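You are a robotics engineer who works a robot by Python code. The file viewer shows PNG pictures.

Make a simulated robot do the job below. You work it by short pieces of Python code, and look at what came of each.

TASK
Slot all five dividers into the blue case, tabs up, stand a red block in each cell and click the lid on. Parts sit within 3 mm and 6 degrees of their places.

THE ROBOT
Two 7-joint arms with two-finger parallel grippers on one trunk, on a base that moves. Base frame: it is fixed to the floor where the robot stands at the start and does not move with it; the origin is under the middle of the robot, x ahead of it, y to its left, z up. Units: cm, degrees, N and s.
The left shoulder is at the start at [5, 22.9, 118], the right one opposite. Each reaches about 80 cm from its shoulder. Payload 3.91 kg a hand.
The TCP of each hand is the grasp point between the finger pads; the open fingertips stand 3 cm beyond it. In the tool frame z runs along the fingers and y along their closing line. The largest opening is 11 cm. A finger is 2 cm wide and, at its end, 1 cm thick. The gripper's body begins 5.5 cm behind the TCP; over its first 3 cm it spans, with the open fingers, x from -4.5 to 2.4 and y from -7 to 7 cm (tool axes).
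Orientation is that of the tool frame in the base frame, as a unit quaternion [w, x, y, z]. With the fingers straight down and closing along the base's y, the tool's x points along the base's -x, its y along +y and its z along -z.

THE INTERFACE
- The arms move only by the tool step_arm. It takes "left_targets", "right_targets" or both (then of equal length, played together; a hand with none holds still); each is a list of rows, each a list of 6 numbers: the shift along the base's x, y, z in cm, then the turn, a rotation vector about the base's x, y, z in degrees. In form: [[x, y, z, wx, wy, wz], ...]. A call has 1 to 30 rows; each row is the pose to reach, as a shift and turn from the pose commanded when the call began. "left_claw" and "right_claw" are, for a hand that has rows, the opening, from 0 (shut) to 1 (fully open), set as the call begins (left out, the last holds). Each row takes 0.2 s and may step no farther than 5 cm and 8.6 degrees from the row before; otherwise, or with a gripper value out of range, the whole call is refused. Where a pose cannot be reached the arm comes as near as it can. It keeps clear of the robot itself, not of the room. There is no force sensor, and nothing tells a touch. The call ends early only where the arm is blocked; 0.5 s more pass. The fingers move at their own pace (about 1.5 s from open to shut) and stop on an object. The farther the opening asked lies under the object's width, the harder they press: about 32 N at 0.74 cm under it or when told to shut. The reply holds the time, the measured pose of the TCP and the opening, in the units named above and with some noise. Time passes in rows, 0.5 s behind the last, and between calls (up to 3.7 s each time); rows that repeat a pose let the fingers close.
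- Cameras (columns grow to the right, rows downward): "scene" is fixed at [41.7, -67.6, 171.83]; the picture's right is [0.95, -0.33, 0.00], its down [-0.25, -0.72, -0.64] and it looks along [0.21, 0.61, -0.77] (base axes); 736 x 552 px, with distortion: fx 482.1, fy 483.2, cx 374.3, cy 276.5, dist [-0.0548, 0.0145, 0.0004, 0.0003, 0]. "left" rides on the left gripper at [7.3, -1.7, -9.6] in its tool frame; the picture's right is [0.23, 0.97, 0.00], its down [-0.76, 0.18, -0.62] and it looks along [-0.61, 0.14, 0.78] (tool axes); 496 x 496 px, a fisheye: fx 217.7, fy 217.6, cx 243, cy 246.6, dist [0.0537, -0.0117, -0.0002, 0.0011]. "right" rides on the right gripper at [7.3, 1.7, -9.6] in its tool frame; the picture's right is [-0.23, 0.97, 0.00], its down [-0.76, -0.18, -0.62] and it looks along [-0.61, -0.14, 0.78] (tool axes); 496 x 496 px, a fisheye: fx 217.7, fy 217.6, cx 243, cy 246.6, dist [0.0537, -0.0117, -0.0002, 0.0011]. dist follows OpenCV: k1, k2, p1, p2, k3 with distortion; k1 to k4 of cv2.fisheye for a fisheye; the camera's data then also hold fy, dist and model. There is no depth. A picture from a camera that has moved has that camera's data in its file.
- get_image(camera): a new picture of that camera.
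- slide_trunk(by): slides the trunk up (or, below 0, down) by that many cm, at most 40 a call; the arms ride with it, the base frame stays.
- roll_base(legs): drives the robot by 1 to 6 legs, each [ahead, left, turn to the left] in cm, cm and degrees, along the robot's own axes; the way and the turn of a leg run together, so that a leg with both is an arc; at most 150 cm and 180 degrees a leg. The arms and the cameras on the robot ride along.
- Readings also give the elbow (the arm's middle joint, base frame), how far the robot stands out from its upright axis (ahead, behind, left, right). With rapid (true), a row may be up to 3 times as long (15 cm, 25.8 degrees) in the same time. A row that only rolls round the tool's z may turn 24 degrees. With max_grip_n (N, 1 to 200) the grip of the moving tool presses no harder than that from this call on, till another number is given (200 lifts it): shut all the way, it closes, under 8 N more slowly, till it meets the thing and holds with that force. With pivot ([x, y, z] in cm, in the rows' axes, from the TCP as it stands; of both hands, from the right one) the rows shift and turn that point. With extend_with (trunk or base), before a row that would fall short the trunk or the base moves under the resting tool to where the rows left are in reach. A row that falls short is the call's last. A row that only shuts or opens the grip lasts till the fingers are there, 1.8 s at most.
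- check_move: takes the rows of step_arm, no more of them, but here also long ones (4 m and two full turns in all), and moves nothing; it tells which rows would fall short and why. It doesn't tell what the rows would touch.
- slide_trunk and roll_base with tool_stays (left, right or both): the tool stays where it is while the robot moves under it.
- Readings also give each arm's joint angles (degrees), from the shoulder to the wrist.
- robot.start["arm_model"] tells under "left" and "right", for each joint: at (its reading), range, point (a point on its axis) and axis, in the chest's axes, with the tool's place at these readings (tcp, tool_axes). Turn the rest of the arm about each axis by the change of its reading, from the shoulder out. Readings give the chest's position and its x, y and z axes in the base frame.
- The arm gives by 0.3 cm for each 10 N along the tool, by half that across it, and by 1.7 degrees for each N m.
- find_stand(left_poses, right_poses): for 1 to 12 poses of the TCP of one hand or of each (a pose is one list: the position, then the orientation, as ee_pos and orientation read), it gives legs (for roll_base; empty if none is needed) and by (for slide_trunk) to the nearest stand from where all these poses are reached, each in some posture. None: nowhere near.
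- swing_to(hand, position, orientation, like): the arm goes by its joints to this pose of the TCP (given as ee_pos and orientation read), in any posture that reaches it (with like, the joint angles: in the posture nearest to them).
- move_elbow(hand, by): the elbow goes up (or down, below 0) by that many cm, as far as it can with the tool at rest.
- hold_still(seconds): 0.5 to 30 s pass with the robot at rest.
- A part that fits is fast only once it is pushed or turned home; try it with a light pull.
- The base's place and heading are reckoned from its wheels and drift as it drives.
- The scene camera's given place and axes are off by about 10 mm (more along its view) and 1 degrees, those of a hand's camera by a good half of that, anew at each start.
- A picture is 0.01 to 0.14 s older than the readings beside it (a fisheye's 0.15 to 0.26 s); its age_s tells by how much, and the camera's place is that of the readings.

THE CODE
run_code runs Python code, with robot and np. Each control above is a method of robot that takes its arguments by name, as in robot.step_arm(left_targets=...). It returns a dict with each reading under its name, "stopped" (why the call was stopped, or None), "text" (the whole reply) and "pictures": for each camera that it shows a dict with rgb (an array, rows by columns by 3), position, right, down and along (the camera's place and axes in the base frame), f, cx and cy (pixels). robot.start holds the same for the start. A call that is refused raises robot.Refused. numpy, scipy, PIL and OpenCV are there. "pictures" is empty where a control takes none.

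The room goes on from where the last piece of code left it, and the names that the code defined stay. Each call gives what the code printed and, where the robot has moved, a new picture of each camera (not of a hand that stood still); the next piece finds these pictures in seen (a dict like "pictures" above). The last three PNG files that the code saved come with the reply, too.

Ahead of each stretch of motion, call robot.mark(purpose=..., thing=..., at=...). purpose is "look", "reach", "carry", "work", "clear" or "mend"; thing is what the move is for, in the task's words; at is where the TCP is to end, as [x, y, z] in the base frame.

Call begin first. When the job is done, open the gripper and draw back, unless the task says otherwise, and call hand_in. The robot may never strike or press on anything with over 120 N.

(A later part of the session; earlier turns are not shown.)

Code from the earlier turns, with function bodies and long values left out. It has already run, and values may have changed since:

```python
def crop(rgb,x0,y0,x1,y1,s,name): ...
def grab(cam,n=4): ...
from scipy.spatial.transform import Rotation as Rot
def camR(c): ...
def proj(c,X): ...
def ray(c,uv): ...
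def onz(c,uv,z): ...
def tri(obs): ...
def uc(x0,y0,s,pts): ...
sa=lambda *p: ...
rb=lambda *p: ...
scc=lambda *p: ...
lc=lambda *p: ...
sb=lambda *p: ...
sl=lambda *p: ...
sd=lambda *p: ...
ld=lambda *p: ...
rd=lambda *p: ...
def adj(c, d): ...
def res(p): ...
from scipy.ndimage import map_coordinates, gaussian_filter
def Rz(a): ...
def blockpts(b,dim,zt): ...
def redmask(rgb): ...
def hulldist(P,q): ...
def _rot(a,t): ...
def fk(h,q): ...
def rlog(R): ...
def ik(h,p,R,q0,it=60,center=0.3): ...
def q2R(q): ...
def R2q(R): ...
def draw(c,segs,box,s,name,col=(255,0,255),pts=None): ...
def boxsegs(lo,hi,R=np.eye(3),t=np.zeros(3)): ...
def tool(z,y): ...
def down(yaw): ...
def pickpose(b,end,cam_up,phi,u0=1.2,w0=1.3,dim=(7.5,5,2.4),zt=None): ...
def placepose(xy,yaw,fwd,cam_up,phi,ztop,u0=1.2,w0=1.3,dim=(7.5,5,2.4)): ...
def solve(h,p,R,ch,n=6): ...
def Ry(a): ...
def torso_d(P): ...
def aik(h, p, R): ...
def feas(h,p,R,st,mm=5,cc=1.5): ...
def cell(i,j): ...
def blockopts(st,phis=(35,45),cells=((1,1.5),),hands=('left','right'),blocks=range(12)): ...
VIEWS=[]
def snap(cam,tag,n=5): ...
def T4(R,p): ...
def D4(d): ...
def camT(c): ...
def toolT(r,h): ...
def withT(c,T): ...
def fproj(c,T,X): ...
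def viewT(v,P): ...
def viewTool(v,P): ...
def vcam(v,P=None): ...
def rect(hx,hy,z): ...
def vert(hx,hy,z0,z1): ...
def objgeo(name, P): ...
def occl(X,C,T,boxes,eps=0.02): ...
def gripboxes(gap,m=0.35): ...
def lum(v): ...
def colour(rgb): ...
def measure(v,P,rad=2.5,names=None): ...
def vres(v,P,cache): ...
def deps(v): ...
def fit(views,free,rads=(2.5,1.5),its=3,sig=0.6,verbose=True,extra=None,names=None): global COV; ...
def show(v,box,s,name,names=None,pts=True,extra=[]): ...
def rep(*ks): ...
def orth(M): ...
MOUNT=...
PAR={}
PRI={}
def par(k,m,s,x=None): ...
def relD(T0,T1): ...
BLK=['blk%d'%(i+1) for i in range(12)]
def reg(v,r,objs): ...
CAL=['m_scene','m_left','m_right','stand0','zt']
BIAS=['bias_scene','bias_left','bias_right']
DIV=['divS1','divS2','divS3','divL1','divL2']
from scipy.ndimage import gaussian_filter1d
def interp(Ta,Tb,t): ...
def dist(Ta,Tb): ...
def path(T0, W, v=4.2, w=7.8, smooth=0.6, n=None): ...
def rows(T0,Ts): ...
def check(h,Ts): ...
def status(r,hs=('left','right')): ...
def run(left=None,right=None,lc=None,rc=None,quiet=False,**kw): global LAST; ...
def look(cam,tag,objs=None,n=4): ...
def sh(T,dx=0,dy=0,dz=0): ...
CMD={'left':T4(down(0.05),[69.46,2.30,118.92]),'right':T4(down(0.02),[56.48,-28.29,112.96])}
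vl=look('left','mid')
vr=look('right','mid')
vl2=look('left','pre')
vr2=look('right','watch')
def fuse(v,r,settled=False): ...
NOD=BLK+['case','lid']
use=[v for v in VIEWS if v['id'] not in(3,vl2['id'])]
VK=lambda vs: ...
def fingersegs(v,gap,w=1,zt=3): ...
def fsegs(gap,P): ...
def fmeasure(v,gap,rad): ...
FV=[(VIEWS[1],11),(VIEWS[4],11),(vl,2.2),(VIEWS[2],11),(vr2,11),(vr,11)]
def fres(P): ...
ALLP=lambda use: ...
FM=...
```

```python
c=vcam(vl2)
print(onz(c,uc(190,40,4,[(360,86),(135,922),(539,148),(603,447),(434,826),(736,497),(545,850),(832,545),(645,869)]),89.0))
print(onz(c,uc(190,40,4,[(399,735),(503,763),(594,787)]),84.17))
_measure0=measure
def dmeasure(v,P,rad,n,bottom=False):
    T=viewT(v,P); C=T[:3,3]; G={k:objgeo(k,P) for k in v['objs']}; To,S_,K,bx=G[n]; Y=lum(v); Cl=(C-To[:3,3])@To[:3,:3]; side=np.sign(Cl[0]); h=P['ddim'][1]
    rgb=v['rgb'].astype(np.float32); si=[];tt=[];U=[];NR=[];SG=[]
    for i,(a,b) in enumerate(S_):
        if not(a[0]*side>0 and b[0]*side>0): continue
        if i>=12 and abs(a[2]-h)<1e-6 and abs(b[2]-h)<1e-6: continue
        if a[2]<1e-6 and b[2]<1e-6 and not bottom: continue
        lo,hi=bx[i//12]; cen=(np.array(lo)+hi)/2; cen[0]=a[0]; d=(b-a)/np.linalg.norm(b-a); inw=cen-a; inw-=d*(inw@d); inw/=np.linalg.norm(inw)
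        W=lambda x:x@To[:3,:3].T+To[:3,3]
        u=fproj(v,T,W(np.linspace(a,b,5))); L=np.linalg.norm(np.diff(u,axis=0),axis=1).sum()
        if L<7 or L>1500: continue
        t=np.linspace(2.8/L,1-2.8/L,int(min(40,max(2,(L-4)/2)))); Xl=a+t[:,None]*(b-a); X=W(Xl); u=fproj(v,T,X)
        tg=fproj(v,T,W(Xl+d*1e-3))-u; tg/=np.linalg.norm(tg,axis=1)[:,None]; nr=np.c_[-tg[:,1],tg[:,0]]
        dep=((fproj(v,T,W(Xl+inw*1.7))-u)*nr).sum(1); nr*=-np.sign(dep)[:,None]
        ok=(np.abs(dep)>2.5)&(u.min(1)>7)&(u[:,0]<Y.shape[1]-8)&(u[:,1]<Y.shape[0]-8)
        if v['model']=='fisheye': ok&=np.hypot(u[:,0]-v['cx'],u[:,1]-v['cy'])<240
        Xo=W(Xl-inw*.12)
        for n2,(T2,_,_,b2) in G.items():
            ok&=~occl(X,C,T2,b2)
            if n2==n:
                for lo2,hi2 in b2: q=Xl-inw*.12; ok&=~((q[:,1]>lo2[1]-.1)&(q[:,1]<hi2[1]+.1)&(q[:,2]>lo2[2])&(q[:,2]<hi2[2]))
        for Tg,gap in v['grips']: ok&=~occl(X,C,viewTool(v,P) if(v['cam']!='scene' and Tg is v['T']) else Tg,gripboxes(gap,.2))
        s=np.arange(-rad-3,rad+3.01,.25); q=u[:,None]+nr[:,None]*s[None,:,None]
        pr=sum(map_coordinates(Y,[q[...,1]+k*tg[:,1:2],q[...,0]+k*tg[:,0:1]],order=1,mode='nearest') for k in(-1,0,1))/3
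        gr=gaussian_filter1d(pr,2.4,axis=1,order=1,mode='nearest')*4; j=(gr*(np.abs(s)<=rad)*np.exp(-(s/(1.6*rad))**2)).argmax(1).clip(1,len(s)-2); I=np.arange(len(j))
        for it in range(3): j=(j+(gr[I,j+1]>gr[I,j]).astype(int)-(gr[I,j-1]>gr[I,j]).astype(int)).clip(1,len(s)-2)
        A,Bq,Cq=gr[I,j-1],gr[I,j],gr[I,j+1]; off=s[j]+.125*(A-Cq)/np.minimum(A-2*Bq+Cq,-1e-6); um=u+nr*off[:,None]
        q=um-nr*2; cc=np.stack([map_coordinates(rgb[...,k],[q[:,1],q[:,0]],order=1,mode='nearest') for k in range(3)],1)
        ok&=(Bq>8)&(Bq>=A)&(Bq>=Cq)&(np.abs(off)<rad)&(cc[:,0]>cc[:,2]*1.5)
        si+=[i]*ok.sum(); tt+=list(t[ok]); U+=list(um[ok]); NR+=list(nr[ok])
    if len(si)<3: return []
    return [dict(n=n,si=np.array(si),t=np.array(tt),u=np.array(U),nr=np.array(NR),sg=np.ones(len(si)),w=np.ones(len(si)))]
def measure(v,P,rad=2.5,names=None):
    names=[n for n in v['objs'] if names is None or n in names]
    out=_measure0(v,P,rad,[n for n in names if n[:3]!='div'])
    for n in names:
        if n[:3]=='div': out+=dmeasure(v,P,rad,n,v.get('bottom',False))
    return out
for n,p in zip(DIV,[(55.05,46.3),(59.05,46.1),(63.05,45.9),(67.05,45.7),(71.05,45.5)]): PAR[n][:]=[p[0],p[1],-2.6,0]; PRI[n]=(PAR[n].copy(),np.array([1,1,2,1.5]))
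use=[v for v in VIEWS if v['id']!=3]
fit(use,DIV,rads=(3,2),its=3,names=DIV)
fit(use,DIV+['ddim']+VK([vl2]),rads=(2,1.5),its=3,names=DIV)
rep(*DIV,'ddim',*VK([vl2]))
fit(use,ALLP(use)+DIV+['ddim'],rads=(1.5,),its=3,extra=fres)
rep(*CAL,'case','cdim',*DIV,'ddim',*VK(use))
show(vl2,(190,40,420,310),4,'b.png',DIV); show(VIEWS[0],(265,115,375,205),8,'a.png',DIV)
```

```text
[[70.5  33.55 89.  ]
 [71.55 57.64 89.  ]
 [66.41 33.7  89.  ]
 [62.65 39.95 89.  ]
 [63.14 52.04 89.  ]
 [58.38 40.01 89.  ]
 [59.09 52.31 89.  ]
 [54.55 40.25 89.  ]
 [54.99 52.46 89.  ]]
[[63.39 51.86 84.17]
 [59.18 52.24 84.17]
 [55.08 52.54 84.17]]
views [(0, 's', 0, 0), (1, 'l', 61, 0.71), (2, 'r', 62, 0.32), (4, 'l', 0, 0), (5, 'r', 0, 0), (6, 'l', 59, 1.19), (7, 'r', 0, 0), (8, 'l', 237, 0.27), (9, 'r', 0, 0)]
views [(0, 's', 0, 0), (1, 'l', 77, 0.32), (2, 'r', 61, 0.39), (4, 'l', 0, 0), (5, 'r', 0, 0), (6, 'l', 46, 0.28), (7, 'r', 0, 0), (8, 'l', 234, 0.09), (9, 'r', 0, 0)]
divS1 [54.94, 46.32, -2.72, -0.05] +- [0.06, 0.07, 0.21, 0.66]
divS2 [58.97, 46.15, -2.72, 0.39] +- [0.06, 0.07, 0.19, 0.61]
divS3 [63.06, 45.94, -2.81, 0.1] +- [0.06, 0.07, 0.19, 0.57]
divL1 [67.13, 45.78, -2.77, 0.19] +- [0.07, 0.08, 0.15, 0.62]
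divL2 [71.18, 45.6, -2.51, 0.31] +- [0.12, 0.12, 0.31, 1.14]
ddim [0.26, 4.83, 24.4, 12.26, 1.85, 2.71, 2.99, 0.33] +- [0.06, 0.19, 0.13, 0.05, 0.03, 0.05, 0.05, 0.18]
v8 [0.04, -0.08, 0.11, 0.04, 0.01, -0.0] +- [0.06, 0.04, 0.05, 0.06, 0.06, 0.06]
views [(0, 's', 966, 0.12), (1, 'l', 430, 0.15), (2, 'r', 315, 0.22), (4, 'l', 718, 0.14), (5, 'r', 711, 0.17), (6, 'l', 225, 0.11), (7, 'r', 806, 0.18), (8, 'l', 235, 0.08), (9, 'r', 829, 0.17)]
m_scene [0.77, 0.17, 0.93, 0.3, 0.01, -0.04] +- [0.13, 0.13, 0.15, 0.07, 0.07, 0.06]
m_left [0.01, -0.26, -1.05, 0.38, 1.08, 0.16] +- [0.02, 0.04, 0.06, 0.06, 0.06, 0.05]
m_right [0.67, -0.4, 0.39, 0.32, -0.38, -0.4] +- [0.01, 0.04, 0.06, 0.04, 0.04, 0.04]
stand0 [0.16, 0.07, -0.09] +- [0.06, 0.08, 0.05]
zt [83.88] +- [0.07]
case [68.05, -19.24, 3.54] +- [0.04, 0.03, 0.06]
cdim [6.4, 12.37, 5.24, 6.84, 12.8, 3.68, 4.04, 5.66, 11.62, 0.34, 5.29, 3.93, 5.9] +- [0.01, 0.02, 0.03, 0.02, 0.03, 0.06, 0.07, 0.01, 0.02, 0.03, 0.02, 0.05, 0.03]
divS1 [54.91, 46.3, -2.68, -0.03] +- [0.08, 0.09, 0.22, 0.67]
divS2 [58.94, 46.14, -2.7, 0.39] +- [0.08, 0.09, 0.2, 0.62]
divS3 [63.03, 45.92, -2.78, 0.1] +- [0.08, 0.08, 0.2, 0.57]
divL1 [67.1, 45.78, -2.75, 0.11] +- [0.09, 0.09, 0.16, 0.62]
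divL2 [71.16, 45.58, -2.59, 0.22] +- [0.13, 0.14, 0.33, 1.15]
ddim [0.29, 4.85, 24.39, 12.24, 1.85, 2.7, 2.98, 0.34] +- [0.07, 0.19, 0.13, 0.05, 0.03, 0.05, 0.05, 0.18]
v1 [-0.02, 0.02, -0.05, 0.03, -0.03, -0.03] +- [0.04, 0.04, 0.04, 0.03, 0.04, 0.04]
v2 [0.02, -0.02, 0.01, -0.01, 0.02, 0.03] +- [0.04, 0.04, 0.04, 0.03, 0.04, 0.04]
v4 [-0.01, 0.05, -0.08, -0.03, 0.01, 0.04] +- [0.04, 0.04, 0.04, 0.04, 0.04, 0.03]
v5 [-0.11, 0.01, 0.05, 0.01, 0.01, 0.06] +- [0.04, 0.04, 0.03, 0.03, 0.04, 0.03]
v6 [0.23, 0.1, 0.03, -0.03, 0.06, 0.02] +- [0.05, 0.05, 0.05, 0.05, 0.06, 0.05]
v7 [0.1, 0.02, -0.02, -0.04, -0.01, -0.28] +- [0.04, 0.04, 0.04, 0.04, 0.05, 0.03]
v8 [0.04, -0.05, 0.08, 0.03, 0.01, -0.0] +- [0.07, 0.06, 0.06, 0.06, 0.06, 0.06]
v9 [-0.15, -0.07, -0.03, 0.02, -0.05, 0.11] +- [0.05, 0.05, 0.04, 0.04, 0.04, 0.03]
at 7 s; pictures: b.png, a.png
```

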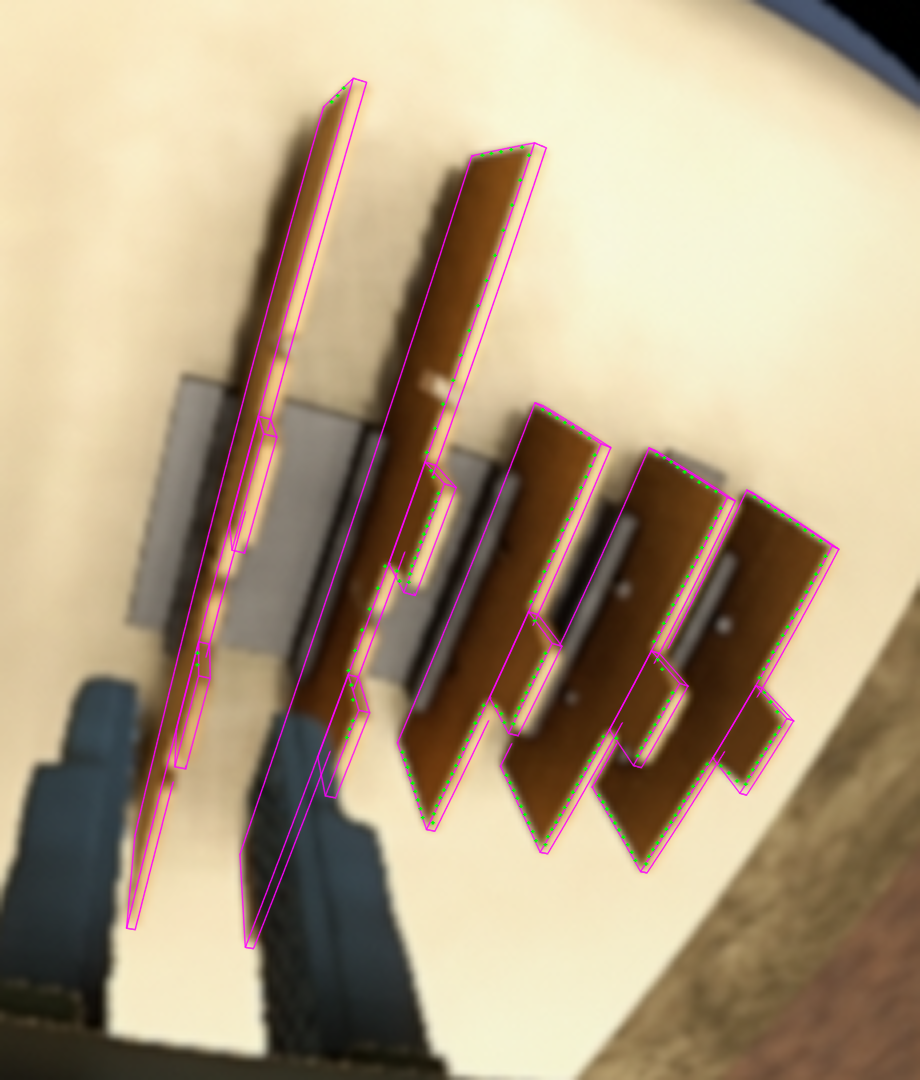

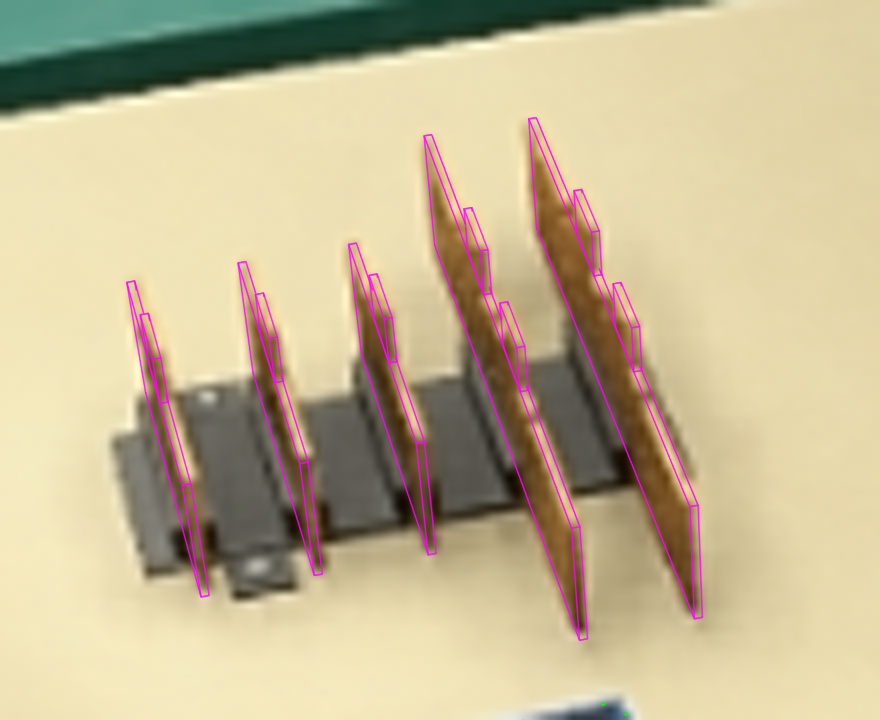

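```python
PRI['ddim']=(np.array([.3,4.9,23.95,11.98,1.8,2.6,2.95,.4]),np.array([.03,.2,.08,.06,.4,.4,.03,.4]))
fit(use,DIV+['ddim']+VK([vl2]),rads=(1.5,),its=4,names=DIV); rep(*DIV,'ddim',*VK([vl2]))
print('tool',viewTool(vl2,PAR)[:3,3])
d=PAR['divL2']
G=T4(down(87.3),[d[0]-.15,d[1]-.03,89.6])
run(left=path(CMD['left'],[(sh(G,dz=5),3),(G,1.8)]))
v=look('left','graspL2'); print(v['T'][:3,3])
show(v,(170,10,420,310),4,'a.png',DIV,pts=False)
```

```text
views [(0, 's', 0, 0), (1, 'l', 77, 0.34), (2, 'r', 59, 0.38), (4, 'l', 0, 0), (5, 'r', 0, 0), (6, 'l', 47, 0.36), (7, 'r', 0, 0), (8, 'l', 235, 0.09), (9, 'r', 0, 0)]
divS1 [54.95, 46.22, -2.77, -0.32] +- [0.06, 0.06, 0.21, 0.65]
divS2 [58.95, 46.06, -2.75, 0.18] +- [0.05, 0.06, 0.19, 0.6]
divS3 [63.01, 45.85, -2.82, -0.11] +- [0.06, 0.06, 0.19, 0.57]
divL1 [67.06, 45.65, -2.75, -0.19] +- [0.07, 0.06, 0.16, 0.63]
divL2 [71.04, 45.38, -2.61, 0.67] +- [0.11, 0.11, 0.32, 1.14]
ddim [0.32, 4.9, 24.02, 12.11, 1.83, 2.67, 2.94, 0.37] +- [0.03, 0.18, 0.07, 0.04, 0.03, 0.05, 0.03, 0.18]
v8 [0.04, 0.04, 0.14, 0.02, 0.01, -0.01] +- [0.05, 0.04, 0.05, 0.06, 0.06, 0.06]
tool [71.63 45.67 99.06]
left t 9.5 pos [70.96 45.29 89.88] err [ 0.07 -0.06  0.28] [0.41 0.07 0.11] gap 2.23 q [88, 67, -107, 55, -80, 74, -106] chest 118.04
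[70.98 45.28 89.82]
at 10 s; pictures: scene, left, a.png
```

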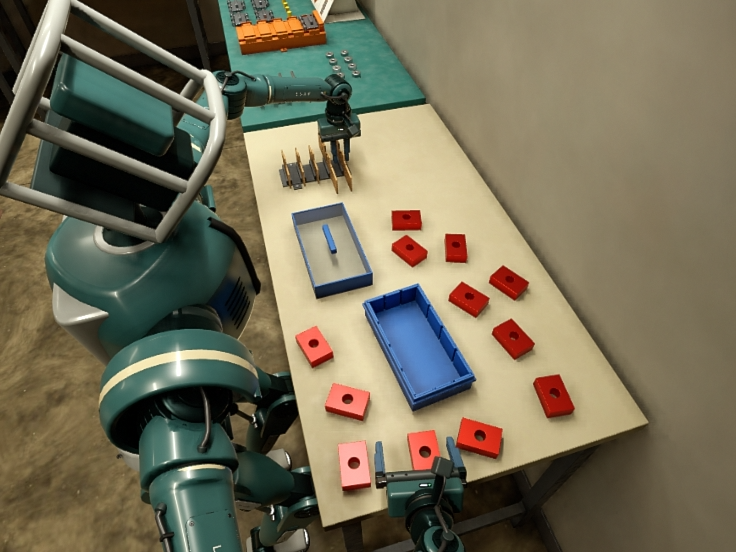

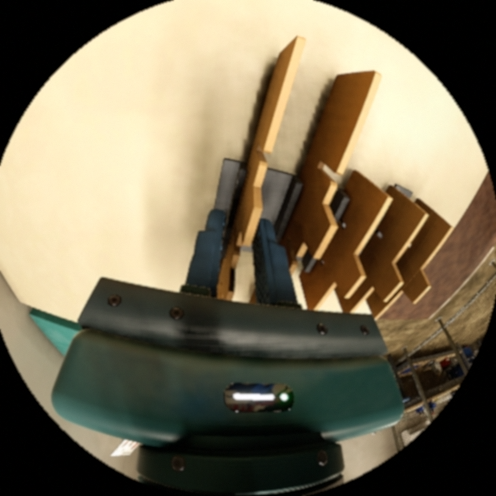

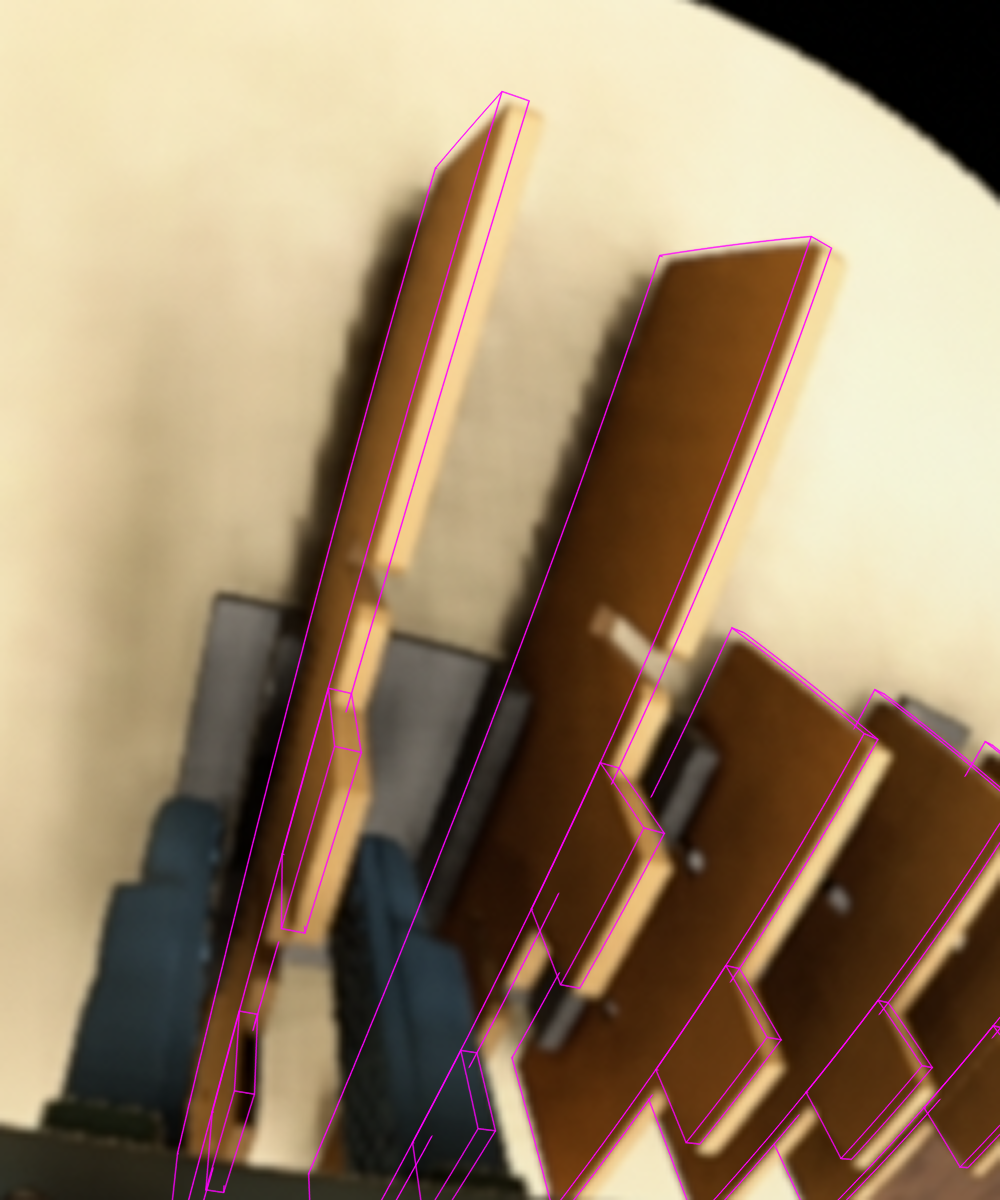

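```python
vg=v; use=[v for v in VIEWS if v['id']!=3]
PRI['ddim']=(np.array([.35,4.9,23.95,11.98,1.8,2.4,2.95,.4]),np.array([.03,.2,.1,.1,.4,.4,.05,.4]))
fit([vg],VK([vg]),rads=(5,3),its=3,names=DIV)
fit(use,DIV+['ddim']+VK([vl2,vg]),rads=(4,2,1.5),its=3,names=DIV)
fit(use,ALLP(use)+DIV+['ddim'],rads=(1.5,),its=3,extra=fres)
rep(*CAL,'case',*DIV,'ddim',*VK([vl2,vg]))
Tt=viewTool(vg,PAR); Td=objgeo('divL2',PAR)[0]; M=np.linalg.inv(Tt)@Td; print(Tt[:3,3],M[:3,3],np.degrees(rlog(Tt[:3,:3]@down(87.3).T)))
show(vg,(170,10,470,330),4,'a.png',DIV)
```

```text
views [(10, 'l', 321, 0.26)]
views [(0, 's', 0, 0), (1, 'l', 76, 0.32), (2, 'r', 56, 0.56), (4, 'l', 0, 0), (5, 'r', 0, 0), (6, 'l', 45, 0.5), (7, 'r', 0, 0), (8, 'l', 235, 0.1), (9, 'r', 0, 0), (10, 'l', 314, 0.1)]
views [(0, 's', 966, 0.12), (1, 'l', 426, 0.15), (2, 'r', 309, 0.22), (4, 'l', 718, 0.14), (5, 'r', 711, 0.18), (6, 'l', 226, 0.12), (7, 'r', 805, 0.17), (8, 'l', 235, 0.09), (9, 'r', 830, 0.17), (10, 'l', 313, 0.1)]
m_scene [0.71, 0.17, 0.99, 0.31, 0.04, -0.03] +- [0.13, 0.13, 0.14, 0.07, 0.07, 0.05]
m_left [0.01, -0.29, -1.03, 0.36, 1.08, 0.17] +- [0.02, 0.04, 0.06, 0.06, 0.05, 0.04]
m_right [0.66, -0.42, 0.4, 0.31, -0.36, -0.36] +- [0.01, 0.04, 0.06, 0.04, 0.04, 0.04]
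stand0 [0.19, 0.11, -0.12] +- [0.06, 0.08, 0.05]
zt [83.89] +- [0.07]
case [68.06, -19.22, 3.51] +- [0.04, 0.03, 0.06]
divS1 [54.92, 46.22, -2.7, 0.21] +- [0.07, 0.05, 0.19, 0.54]
divS2 [58.91, 46.07, -2.78, 0.52] +- [0.06, 0.05, 0.17, 0.45]
divS3 [62.98, 45.84, -2.78, 0.08] +- [0.06, 0.05, 0.15, 0.43]
divL1 [67.02, 45.67, -2.75, 0.03] +- [0.06, 0.05, 0.13, 0.38]
divL2 [71.04, 45.45, -2.69, 0.0] +- [0.05, 0.06, 0.12, 0.29]
ddim [0.36, 4.93, 24.04, 12.11, 1.82, 2.63, 2.92, 0.53] +- [0.03, 0.18, 0.07, 0.04, 0.01, 0.03, 0.03, 0.19]
v8 [0.04, 0.06, -0.01, -0.0, 0.01, 0.0] +- [0.04, 0.04, 0.05, 0.06, 0.06, 0.05]
v10 [0.04, -0.04, 0.1, 0.01, -0.01, -0.01] +- [0.04, 0.04, 0.04, 0.04, 0.04, 0.04]
[71.02 45.24 89.71] [-0.19 -0.01  5.3 ] [ 0.22  0.02 -0.02]
at 10 s; pictures: a.png
```

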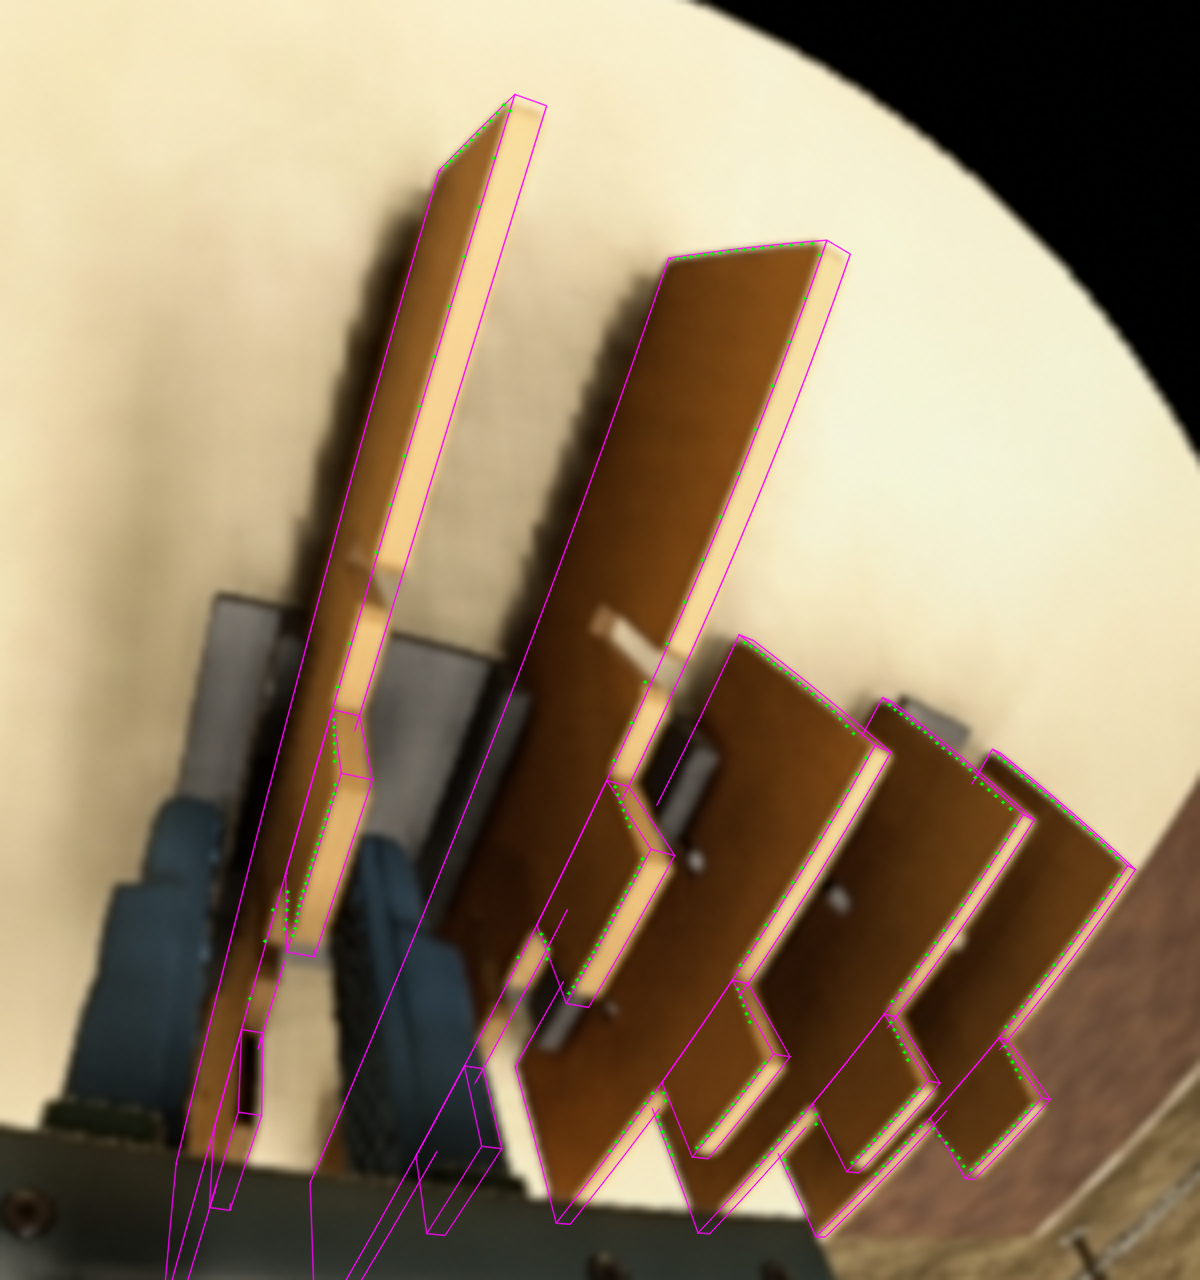

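```python
run(left=[CMD['left']],lc=0)
vh=look('left','heldL2')
def caseT(P=None): P=P or PAR; c=P['case']; return T4(Rz(c[2]),[c[0],c[1],P['zt'][0]])
tg=(caseT()@[1.96,-0.19,0,1])[:3]
H=T4(down(93.5),[tg[0]-.1,tg[1],95.4])
robot.mark(purpose='carry',thing='long divider',at=[round(tg[0],1),round(tg[1],1),89.6])
G=CMD['left']
W=[(sh(G,dz=3),1.8),(sh(G,dz=8,dy=-1.5),3),T4(down(93.5),[tg[0],tg[1]+2,98.3]),(H,1.5)]
pp=path(G,W); print(len(pp),check('left',pp))
run(left=pp)
OBJS=BLK+['case','lid']+DIV[:4]
v1=look('left','hoverL2'); v2=look('right','hoverL2'); print(v1['T'][:3,3])
crop(v1['rgb'],170,0,420,300,4,'a.png'); crop(v2['rgb'],170,0,370,190,6,'b.png')
```

```text
left t 10.3 pos [70.99 45.28 89.88] err [ 0.1  -0.07  0.28] [ 0.32 -0.01  0.11] gap 0.35 q [88, 67, -107, 55, -80, 74, -106] chest 118.04
22 every row is in reach
left t 15.2 pos [ 70.02 -19.19  95.53] err [0.09 0.1  0.13] [ 0.   0.  -0.1] gap 0.34 q [94, 3, -102, 79, -83, 79, -12] chest 118.05
[ 70.01 -19.18  95.47]
at 15 s; pictures: scene, left, a.png, b.png
```

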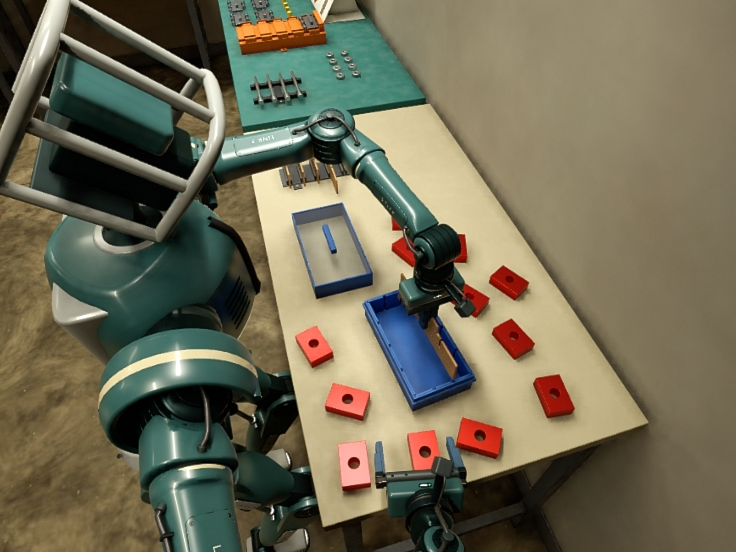

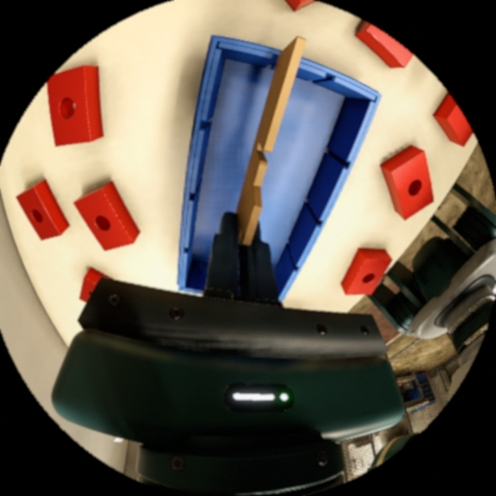

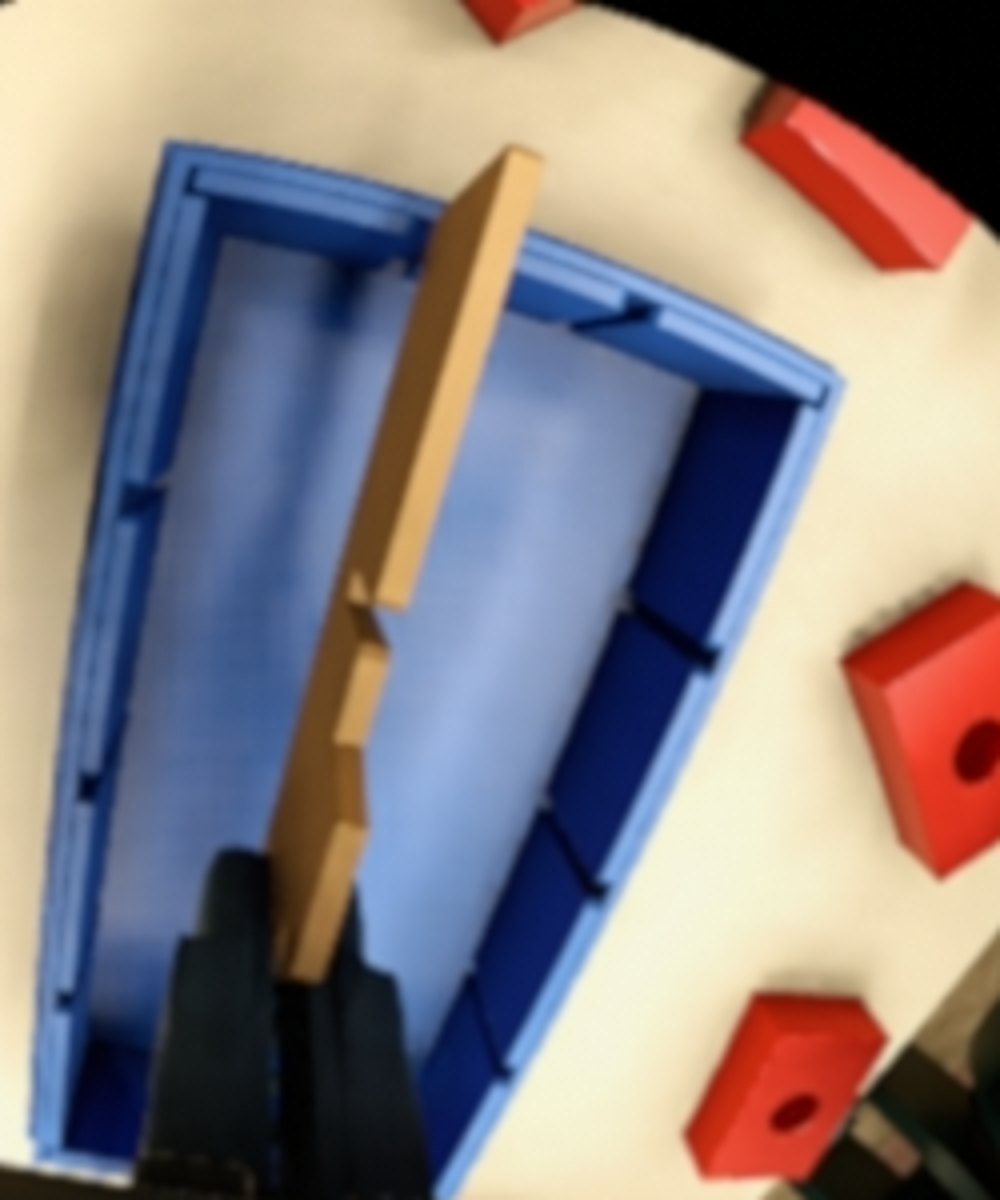

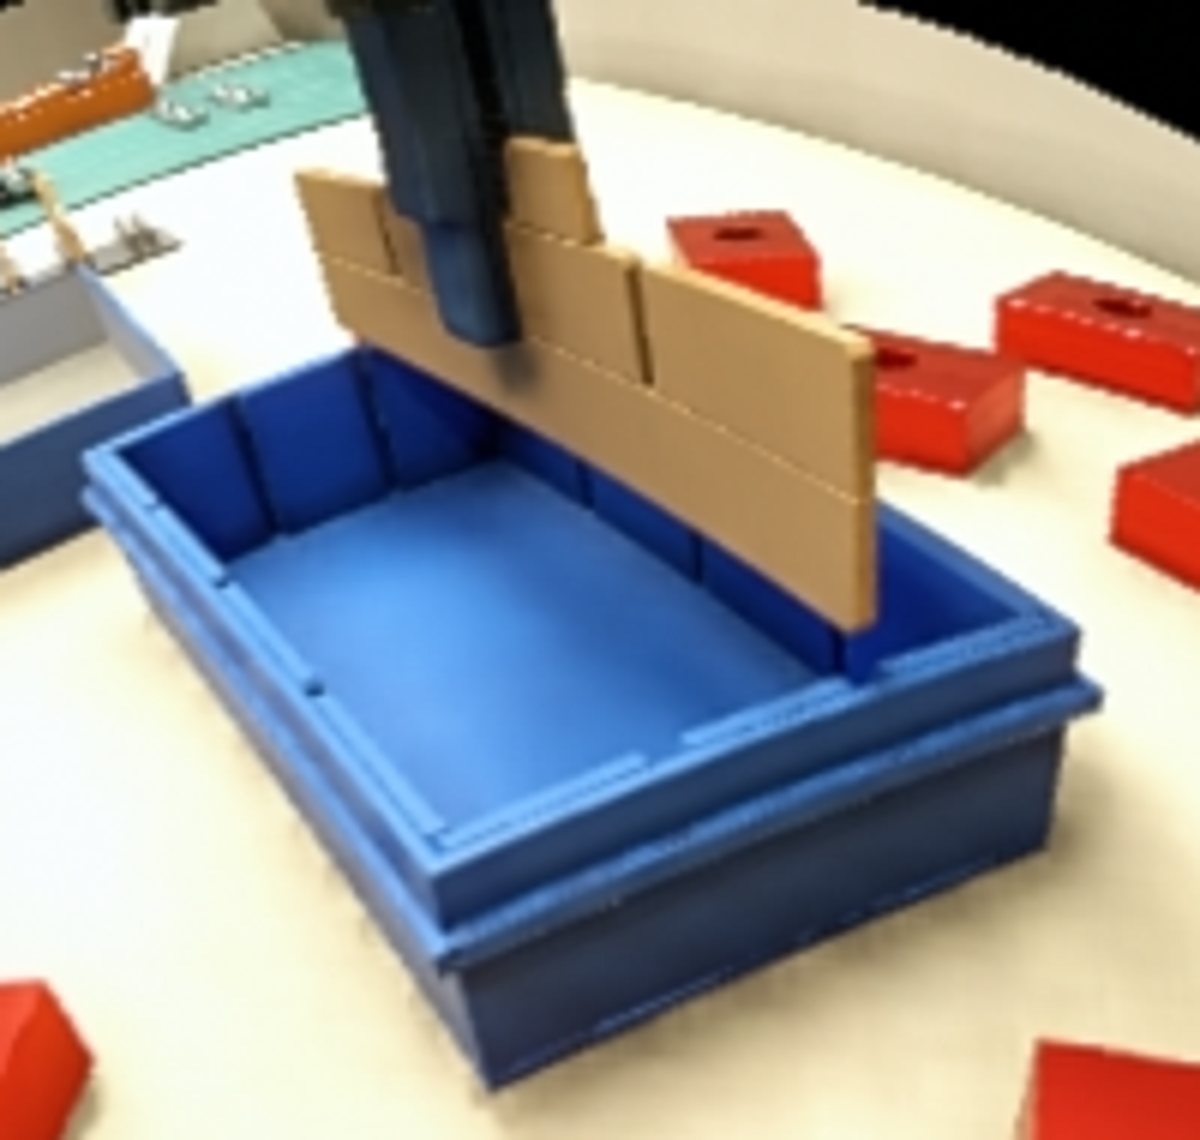

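```python
_colour0=colour
def colour(rgb):
    d=_colour0(rgb); r,g,b=rgb[...,0],rgb[...,1],rgb[...,2]
    d['wood']=((r-b)>0.37*r)&((g-b)>0.13*r)&(r>g*1.08); return d
def measure(v,P,rad=2.5,names=None):
    names=[n for n in v['objs'] if names is None or n in names]
    rack=[n for n in names if n[:3]=='div' and len(P[n])==4]
    out=_measure0(v,P,rad,[n for n in names if n not in rack])
    for n in rack: out+=dmeasure(v,P,rad,n,False)
    return out
def divpar(T):
    e=Rot.from_matrix(T[:3,:3]).as_euler('ZYX',degrees=True); return np.array([T[0,3],T[1,3],e[0],e[1],T[2,3],e[2]])
HAND=lambda dx,dz:T4(np.array([[0,-1,0],[-1,0,0],[0,0,-1.]]),[dx,0,dz])   # divider frame in the tool frame
def heldextra(n,v,dx,dz,sx=.15):
    def f(P):
        M=np.linalg.inv(viewTool(v,P)@HAND(dx,dz))@objgeo(n,P)[0]; w=np.degrees(rlog(M[:3,:3]))
        return np.r_[M[:3,3]/[.04,sx,.2],w/[.5,.3,.15]]
    return f
def incase(n,P=None):
    P=P or PAR; M=np.linalg.inv(caseT(P))@objgeo(n,P)[0]; L=P['ddim'][2 if n[3]=='L' else 3]/2
    e=np.array([[0,-L,0,1],[0,L,0,1],[0,0,0,1]])@M.T; return e[:,:3],np.degrees(rlog(M[:3,:3]))
n='divL2h'; par(n,divpar(viewTool(v1,PAR)@HAND(-.19,5.3)),[1,1,2,2,1,2]); print(PAR[n])
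for v in(v1,v2): v['objs']=BLK+['case','lid',n]
vh['objs']=DIV[:4]
fit([v1,v2],VK([v1,v2]),rads=(3,2),its=3,names=NOD); rep(*VK([v1,v2]))
PAR[n][:]=divpar(viewTool(v1,PAR)@HAND(-.19,5.3))
ex=heldextra(n,v1,-.19,5.3)
use=[v for v in VIEWS if v['id']!=3]
fit(use,ALLP(use)+DIV+['ddim',n],rads=(2,1.5),its=3,extra=lambda P:np.r_[fres(P),ex(P)])
rep(*CAL,*BIAS,'case','cdim','ddim',n,*VK([v1,v2,vr2])); print(ex(PAR)); print(*incase(n),sep='\n')
show(v1,(190,10,400,300),4,'a.png'); show(v2,(200,10,360,150),7,'b.png')
```

```text
[ 70.   -18.99   3.34   0.02  90.17   0.02]
views [(12, 'l', 751, 0.2), (13, 'r', 728, 0.19)]
v12 [0.07, 0.1, 0.06, -0.01, 0.03, 0.03] +- [0.01, 0.01, 0.01, 0.02, 0.03, 0.02]
v13 [-0.07, -0.11, 0.0, 0.02, -0.05, 0.06] +- [0.01, 0.01, 0.01, 0.02, 0.02, 0.02]
views [(0, 's', 963, 0.12), (1, 'l', 433, 0.15), (2, 'r', 314, 0.22), (4, 'l', 719, 0.15), (5, 'r', 711, 0.19), (6, 'l', 226, 0.12), (7, 'r', 807, 0.17), (8, 'l', 237, 0.1), (9, 'r', 820, 0.15), (10, 'l', 310, 0.09), (11, 'l', 266, 0.08), (12, 'l', 801, 0.14), (13, 'r', 811, 0.15)]
m_scene [0.7, 0.16, 1.0, 0.32, 0.06, -0.06] +- [0.12, 0.12, 0.11, 0.06, 0.06, 0.05]
m_left [0.01, -0.29, -1.02, 0.34, 1.07, 0.16] +- [0.01, 0.03, 0.05, 0.04, 0.04, 0.04]
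m_right [0.67, -0.42, 0.4, 0.27, -0.38, -0.37] +- [0.01, 0.03, 0.05, 0.03, 0.03, 0.04]
stand0 [0.21, 0.11, -0.1] +- [0.06, 0.07, 0.05]
zt [83.89] +- [0.05]
bias_scene [0.06] +- [0.03]
bias_left [0.42] +- [0.03]
bias_right [0.15] +- [0.03]
case [68.1, -19.2, 3.49] +- [0.02, 0.03, 0.04]
cdim [6.4, 12.36, 5.28, 6.84, 12.81, 3.68, 4.06, 5.66, 11.61, 0.37, 5.33, 3.94, 5.93] +- [0.01, 0.02, 0.02, 0.01, 0.02, 0.04, 0.05, 0.01, 0.01, 0.02, 0.02, 0.04, 0.02]
ddim [0.4, 4.79, 24.0, 12.11, 1.82, 2.63, 2.92, 0.71] +- [0.02, 0.04, 0.06, 0.03, 0.01, 0.02, 0.03, 0.06]
divL2h [69.97, -19.05, 3.2, -0.24, 90.13, -0.28] +- [0.03, 0.04, 0.07, 0.15, 0.05, 0.13]
v12 [0.06, 0.06, 0.04, 0.0, 0.02, 0.02] +- [0.03, 0.03, 0.03, 0.03, 0.04, 0.03]
v13 [-0.03, -0.05, 0.01, 0.02, -0.02, 0.04] +- [0.03, 0.03, 0.03, 0.03, 0.03, 0.03]
v9 [-0.1, -0.03, 0.0, 0.04, -0.01, 0.08] +- [0.04, 0.03, 0.03, 0.03, 0.03, 0.03]
[ 0.62  0.01  0.   -0.57 -0.85 -0.8 ]
[[  1.81 -11.96   6.31]
 [  1.93  12.03   6.19]
 [  1.87   0.03   6.25]]
[-0.28 -0.24 -0.29]
at 15 s; pictures: a.png, b.png
```

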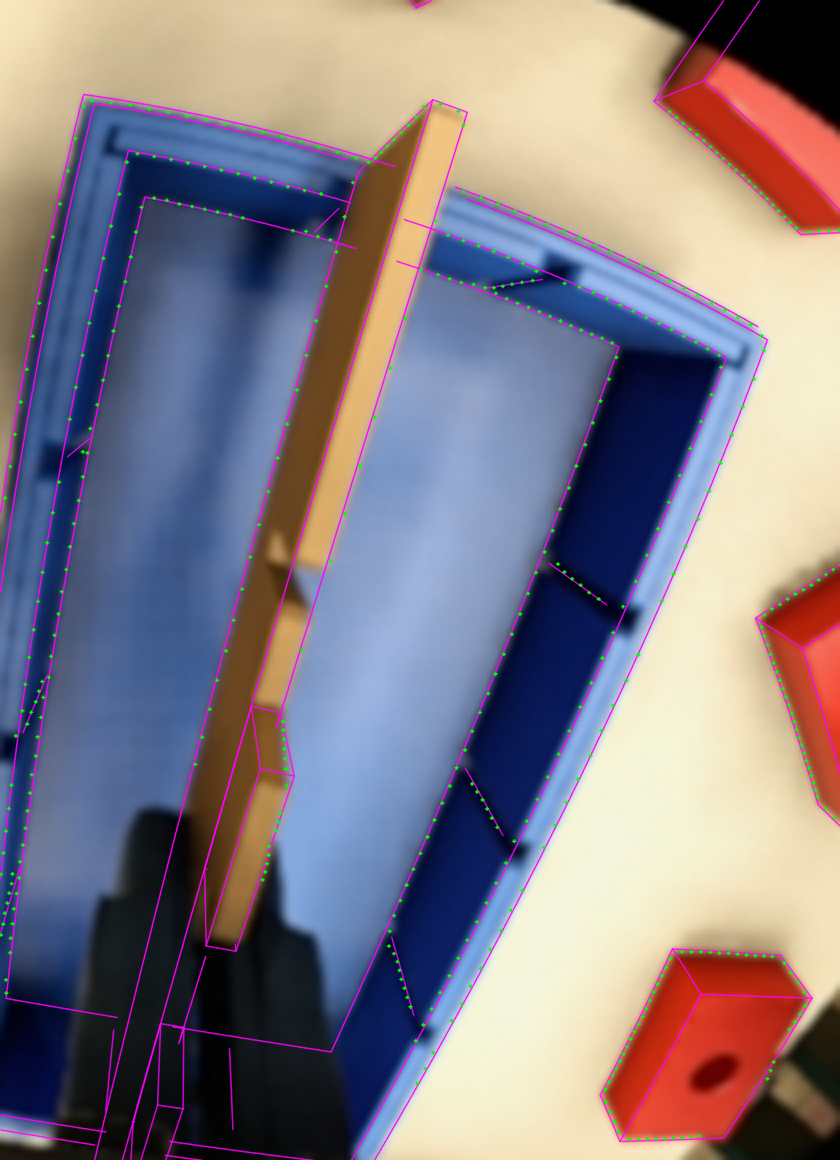

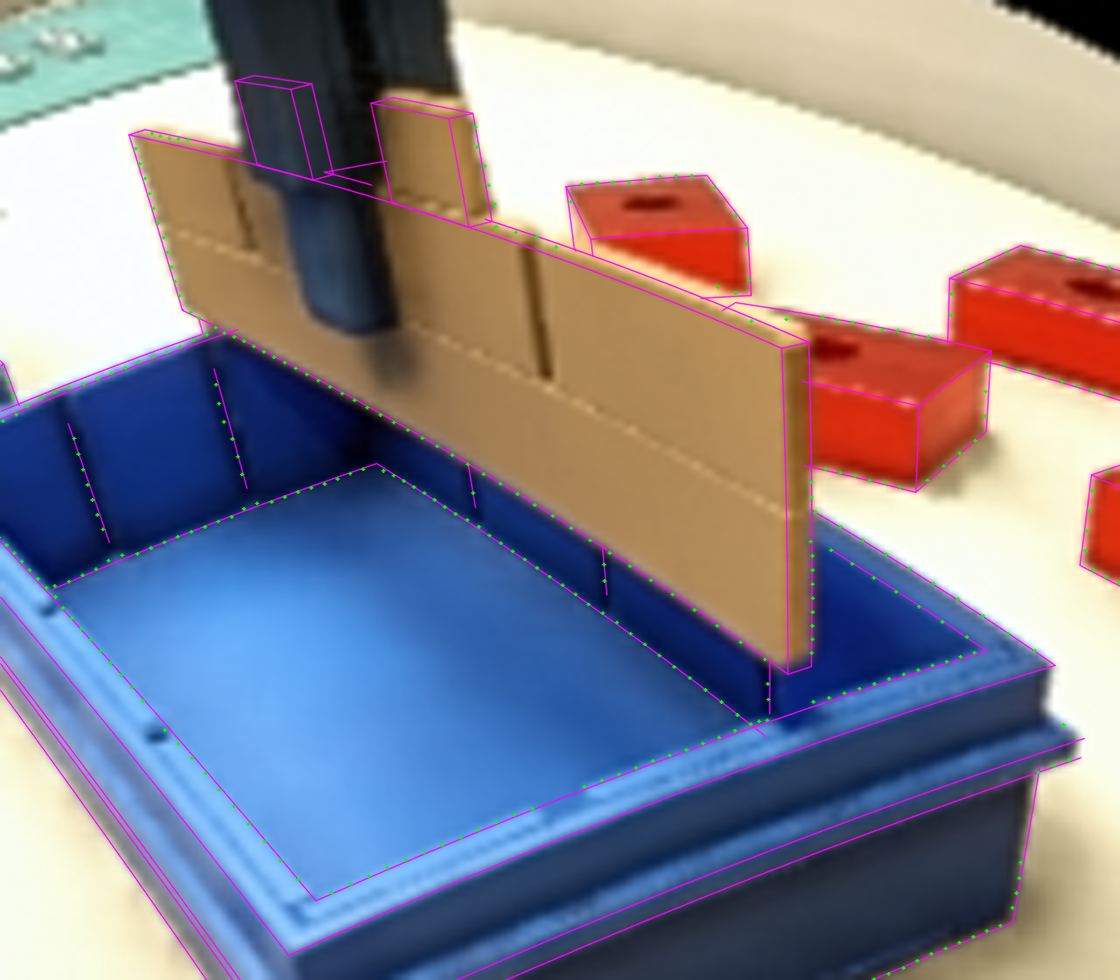

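```python
def correct(h,Tobj,Twant): return Twant@np.linalg.inv(Tobj)@CMD[h]
Tw=caseT()@T4(np.eye(3),[1.95,0,6.25])
A=correct('left',objgeo(n,PAR)[0],Tw); print(A[:3,3]-CMD['left'][:3,3])
robot.mark(purpose='work',thing='long divider into its grooves',at=np.round(sh(A,dz=-5.9)[:3,3],1).tolist())
run(left=[sh(A,dz=-.2),sh(A,dz=-.5),sh(A,dz=-.9),sh(A,dz=-1.3),sh(A,dz=-1.7),sh(A,dz=-2.0)])
v1=look('left','inL2'); v2=look('right','inL2'); print(v1['T'][:3,3])
crop(v1['rgb'],200,10,400,200,5,'a.png'); crop(v2['rgb'],190,10,370,160,6,'b.png')
```

```text
[ 0.11 -0.05  0.  ]
left t 16.7 pos [ 70.1  -19.28  93.64] err [0.07 0.06 0.24] [-0.27 -0.26  0.02] gap 0.34 q [92, 3, -104, 78, -85, 77, -12] chest 118.05
[ 70.11 -19.28  93.5 ]
at 17 s; pictures: scene, left, a.png, b.png
```

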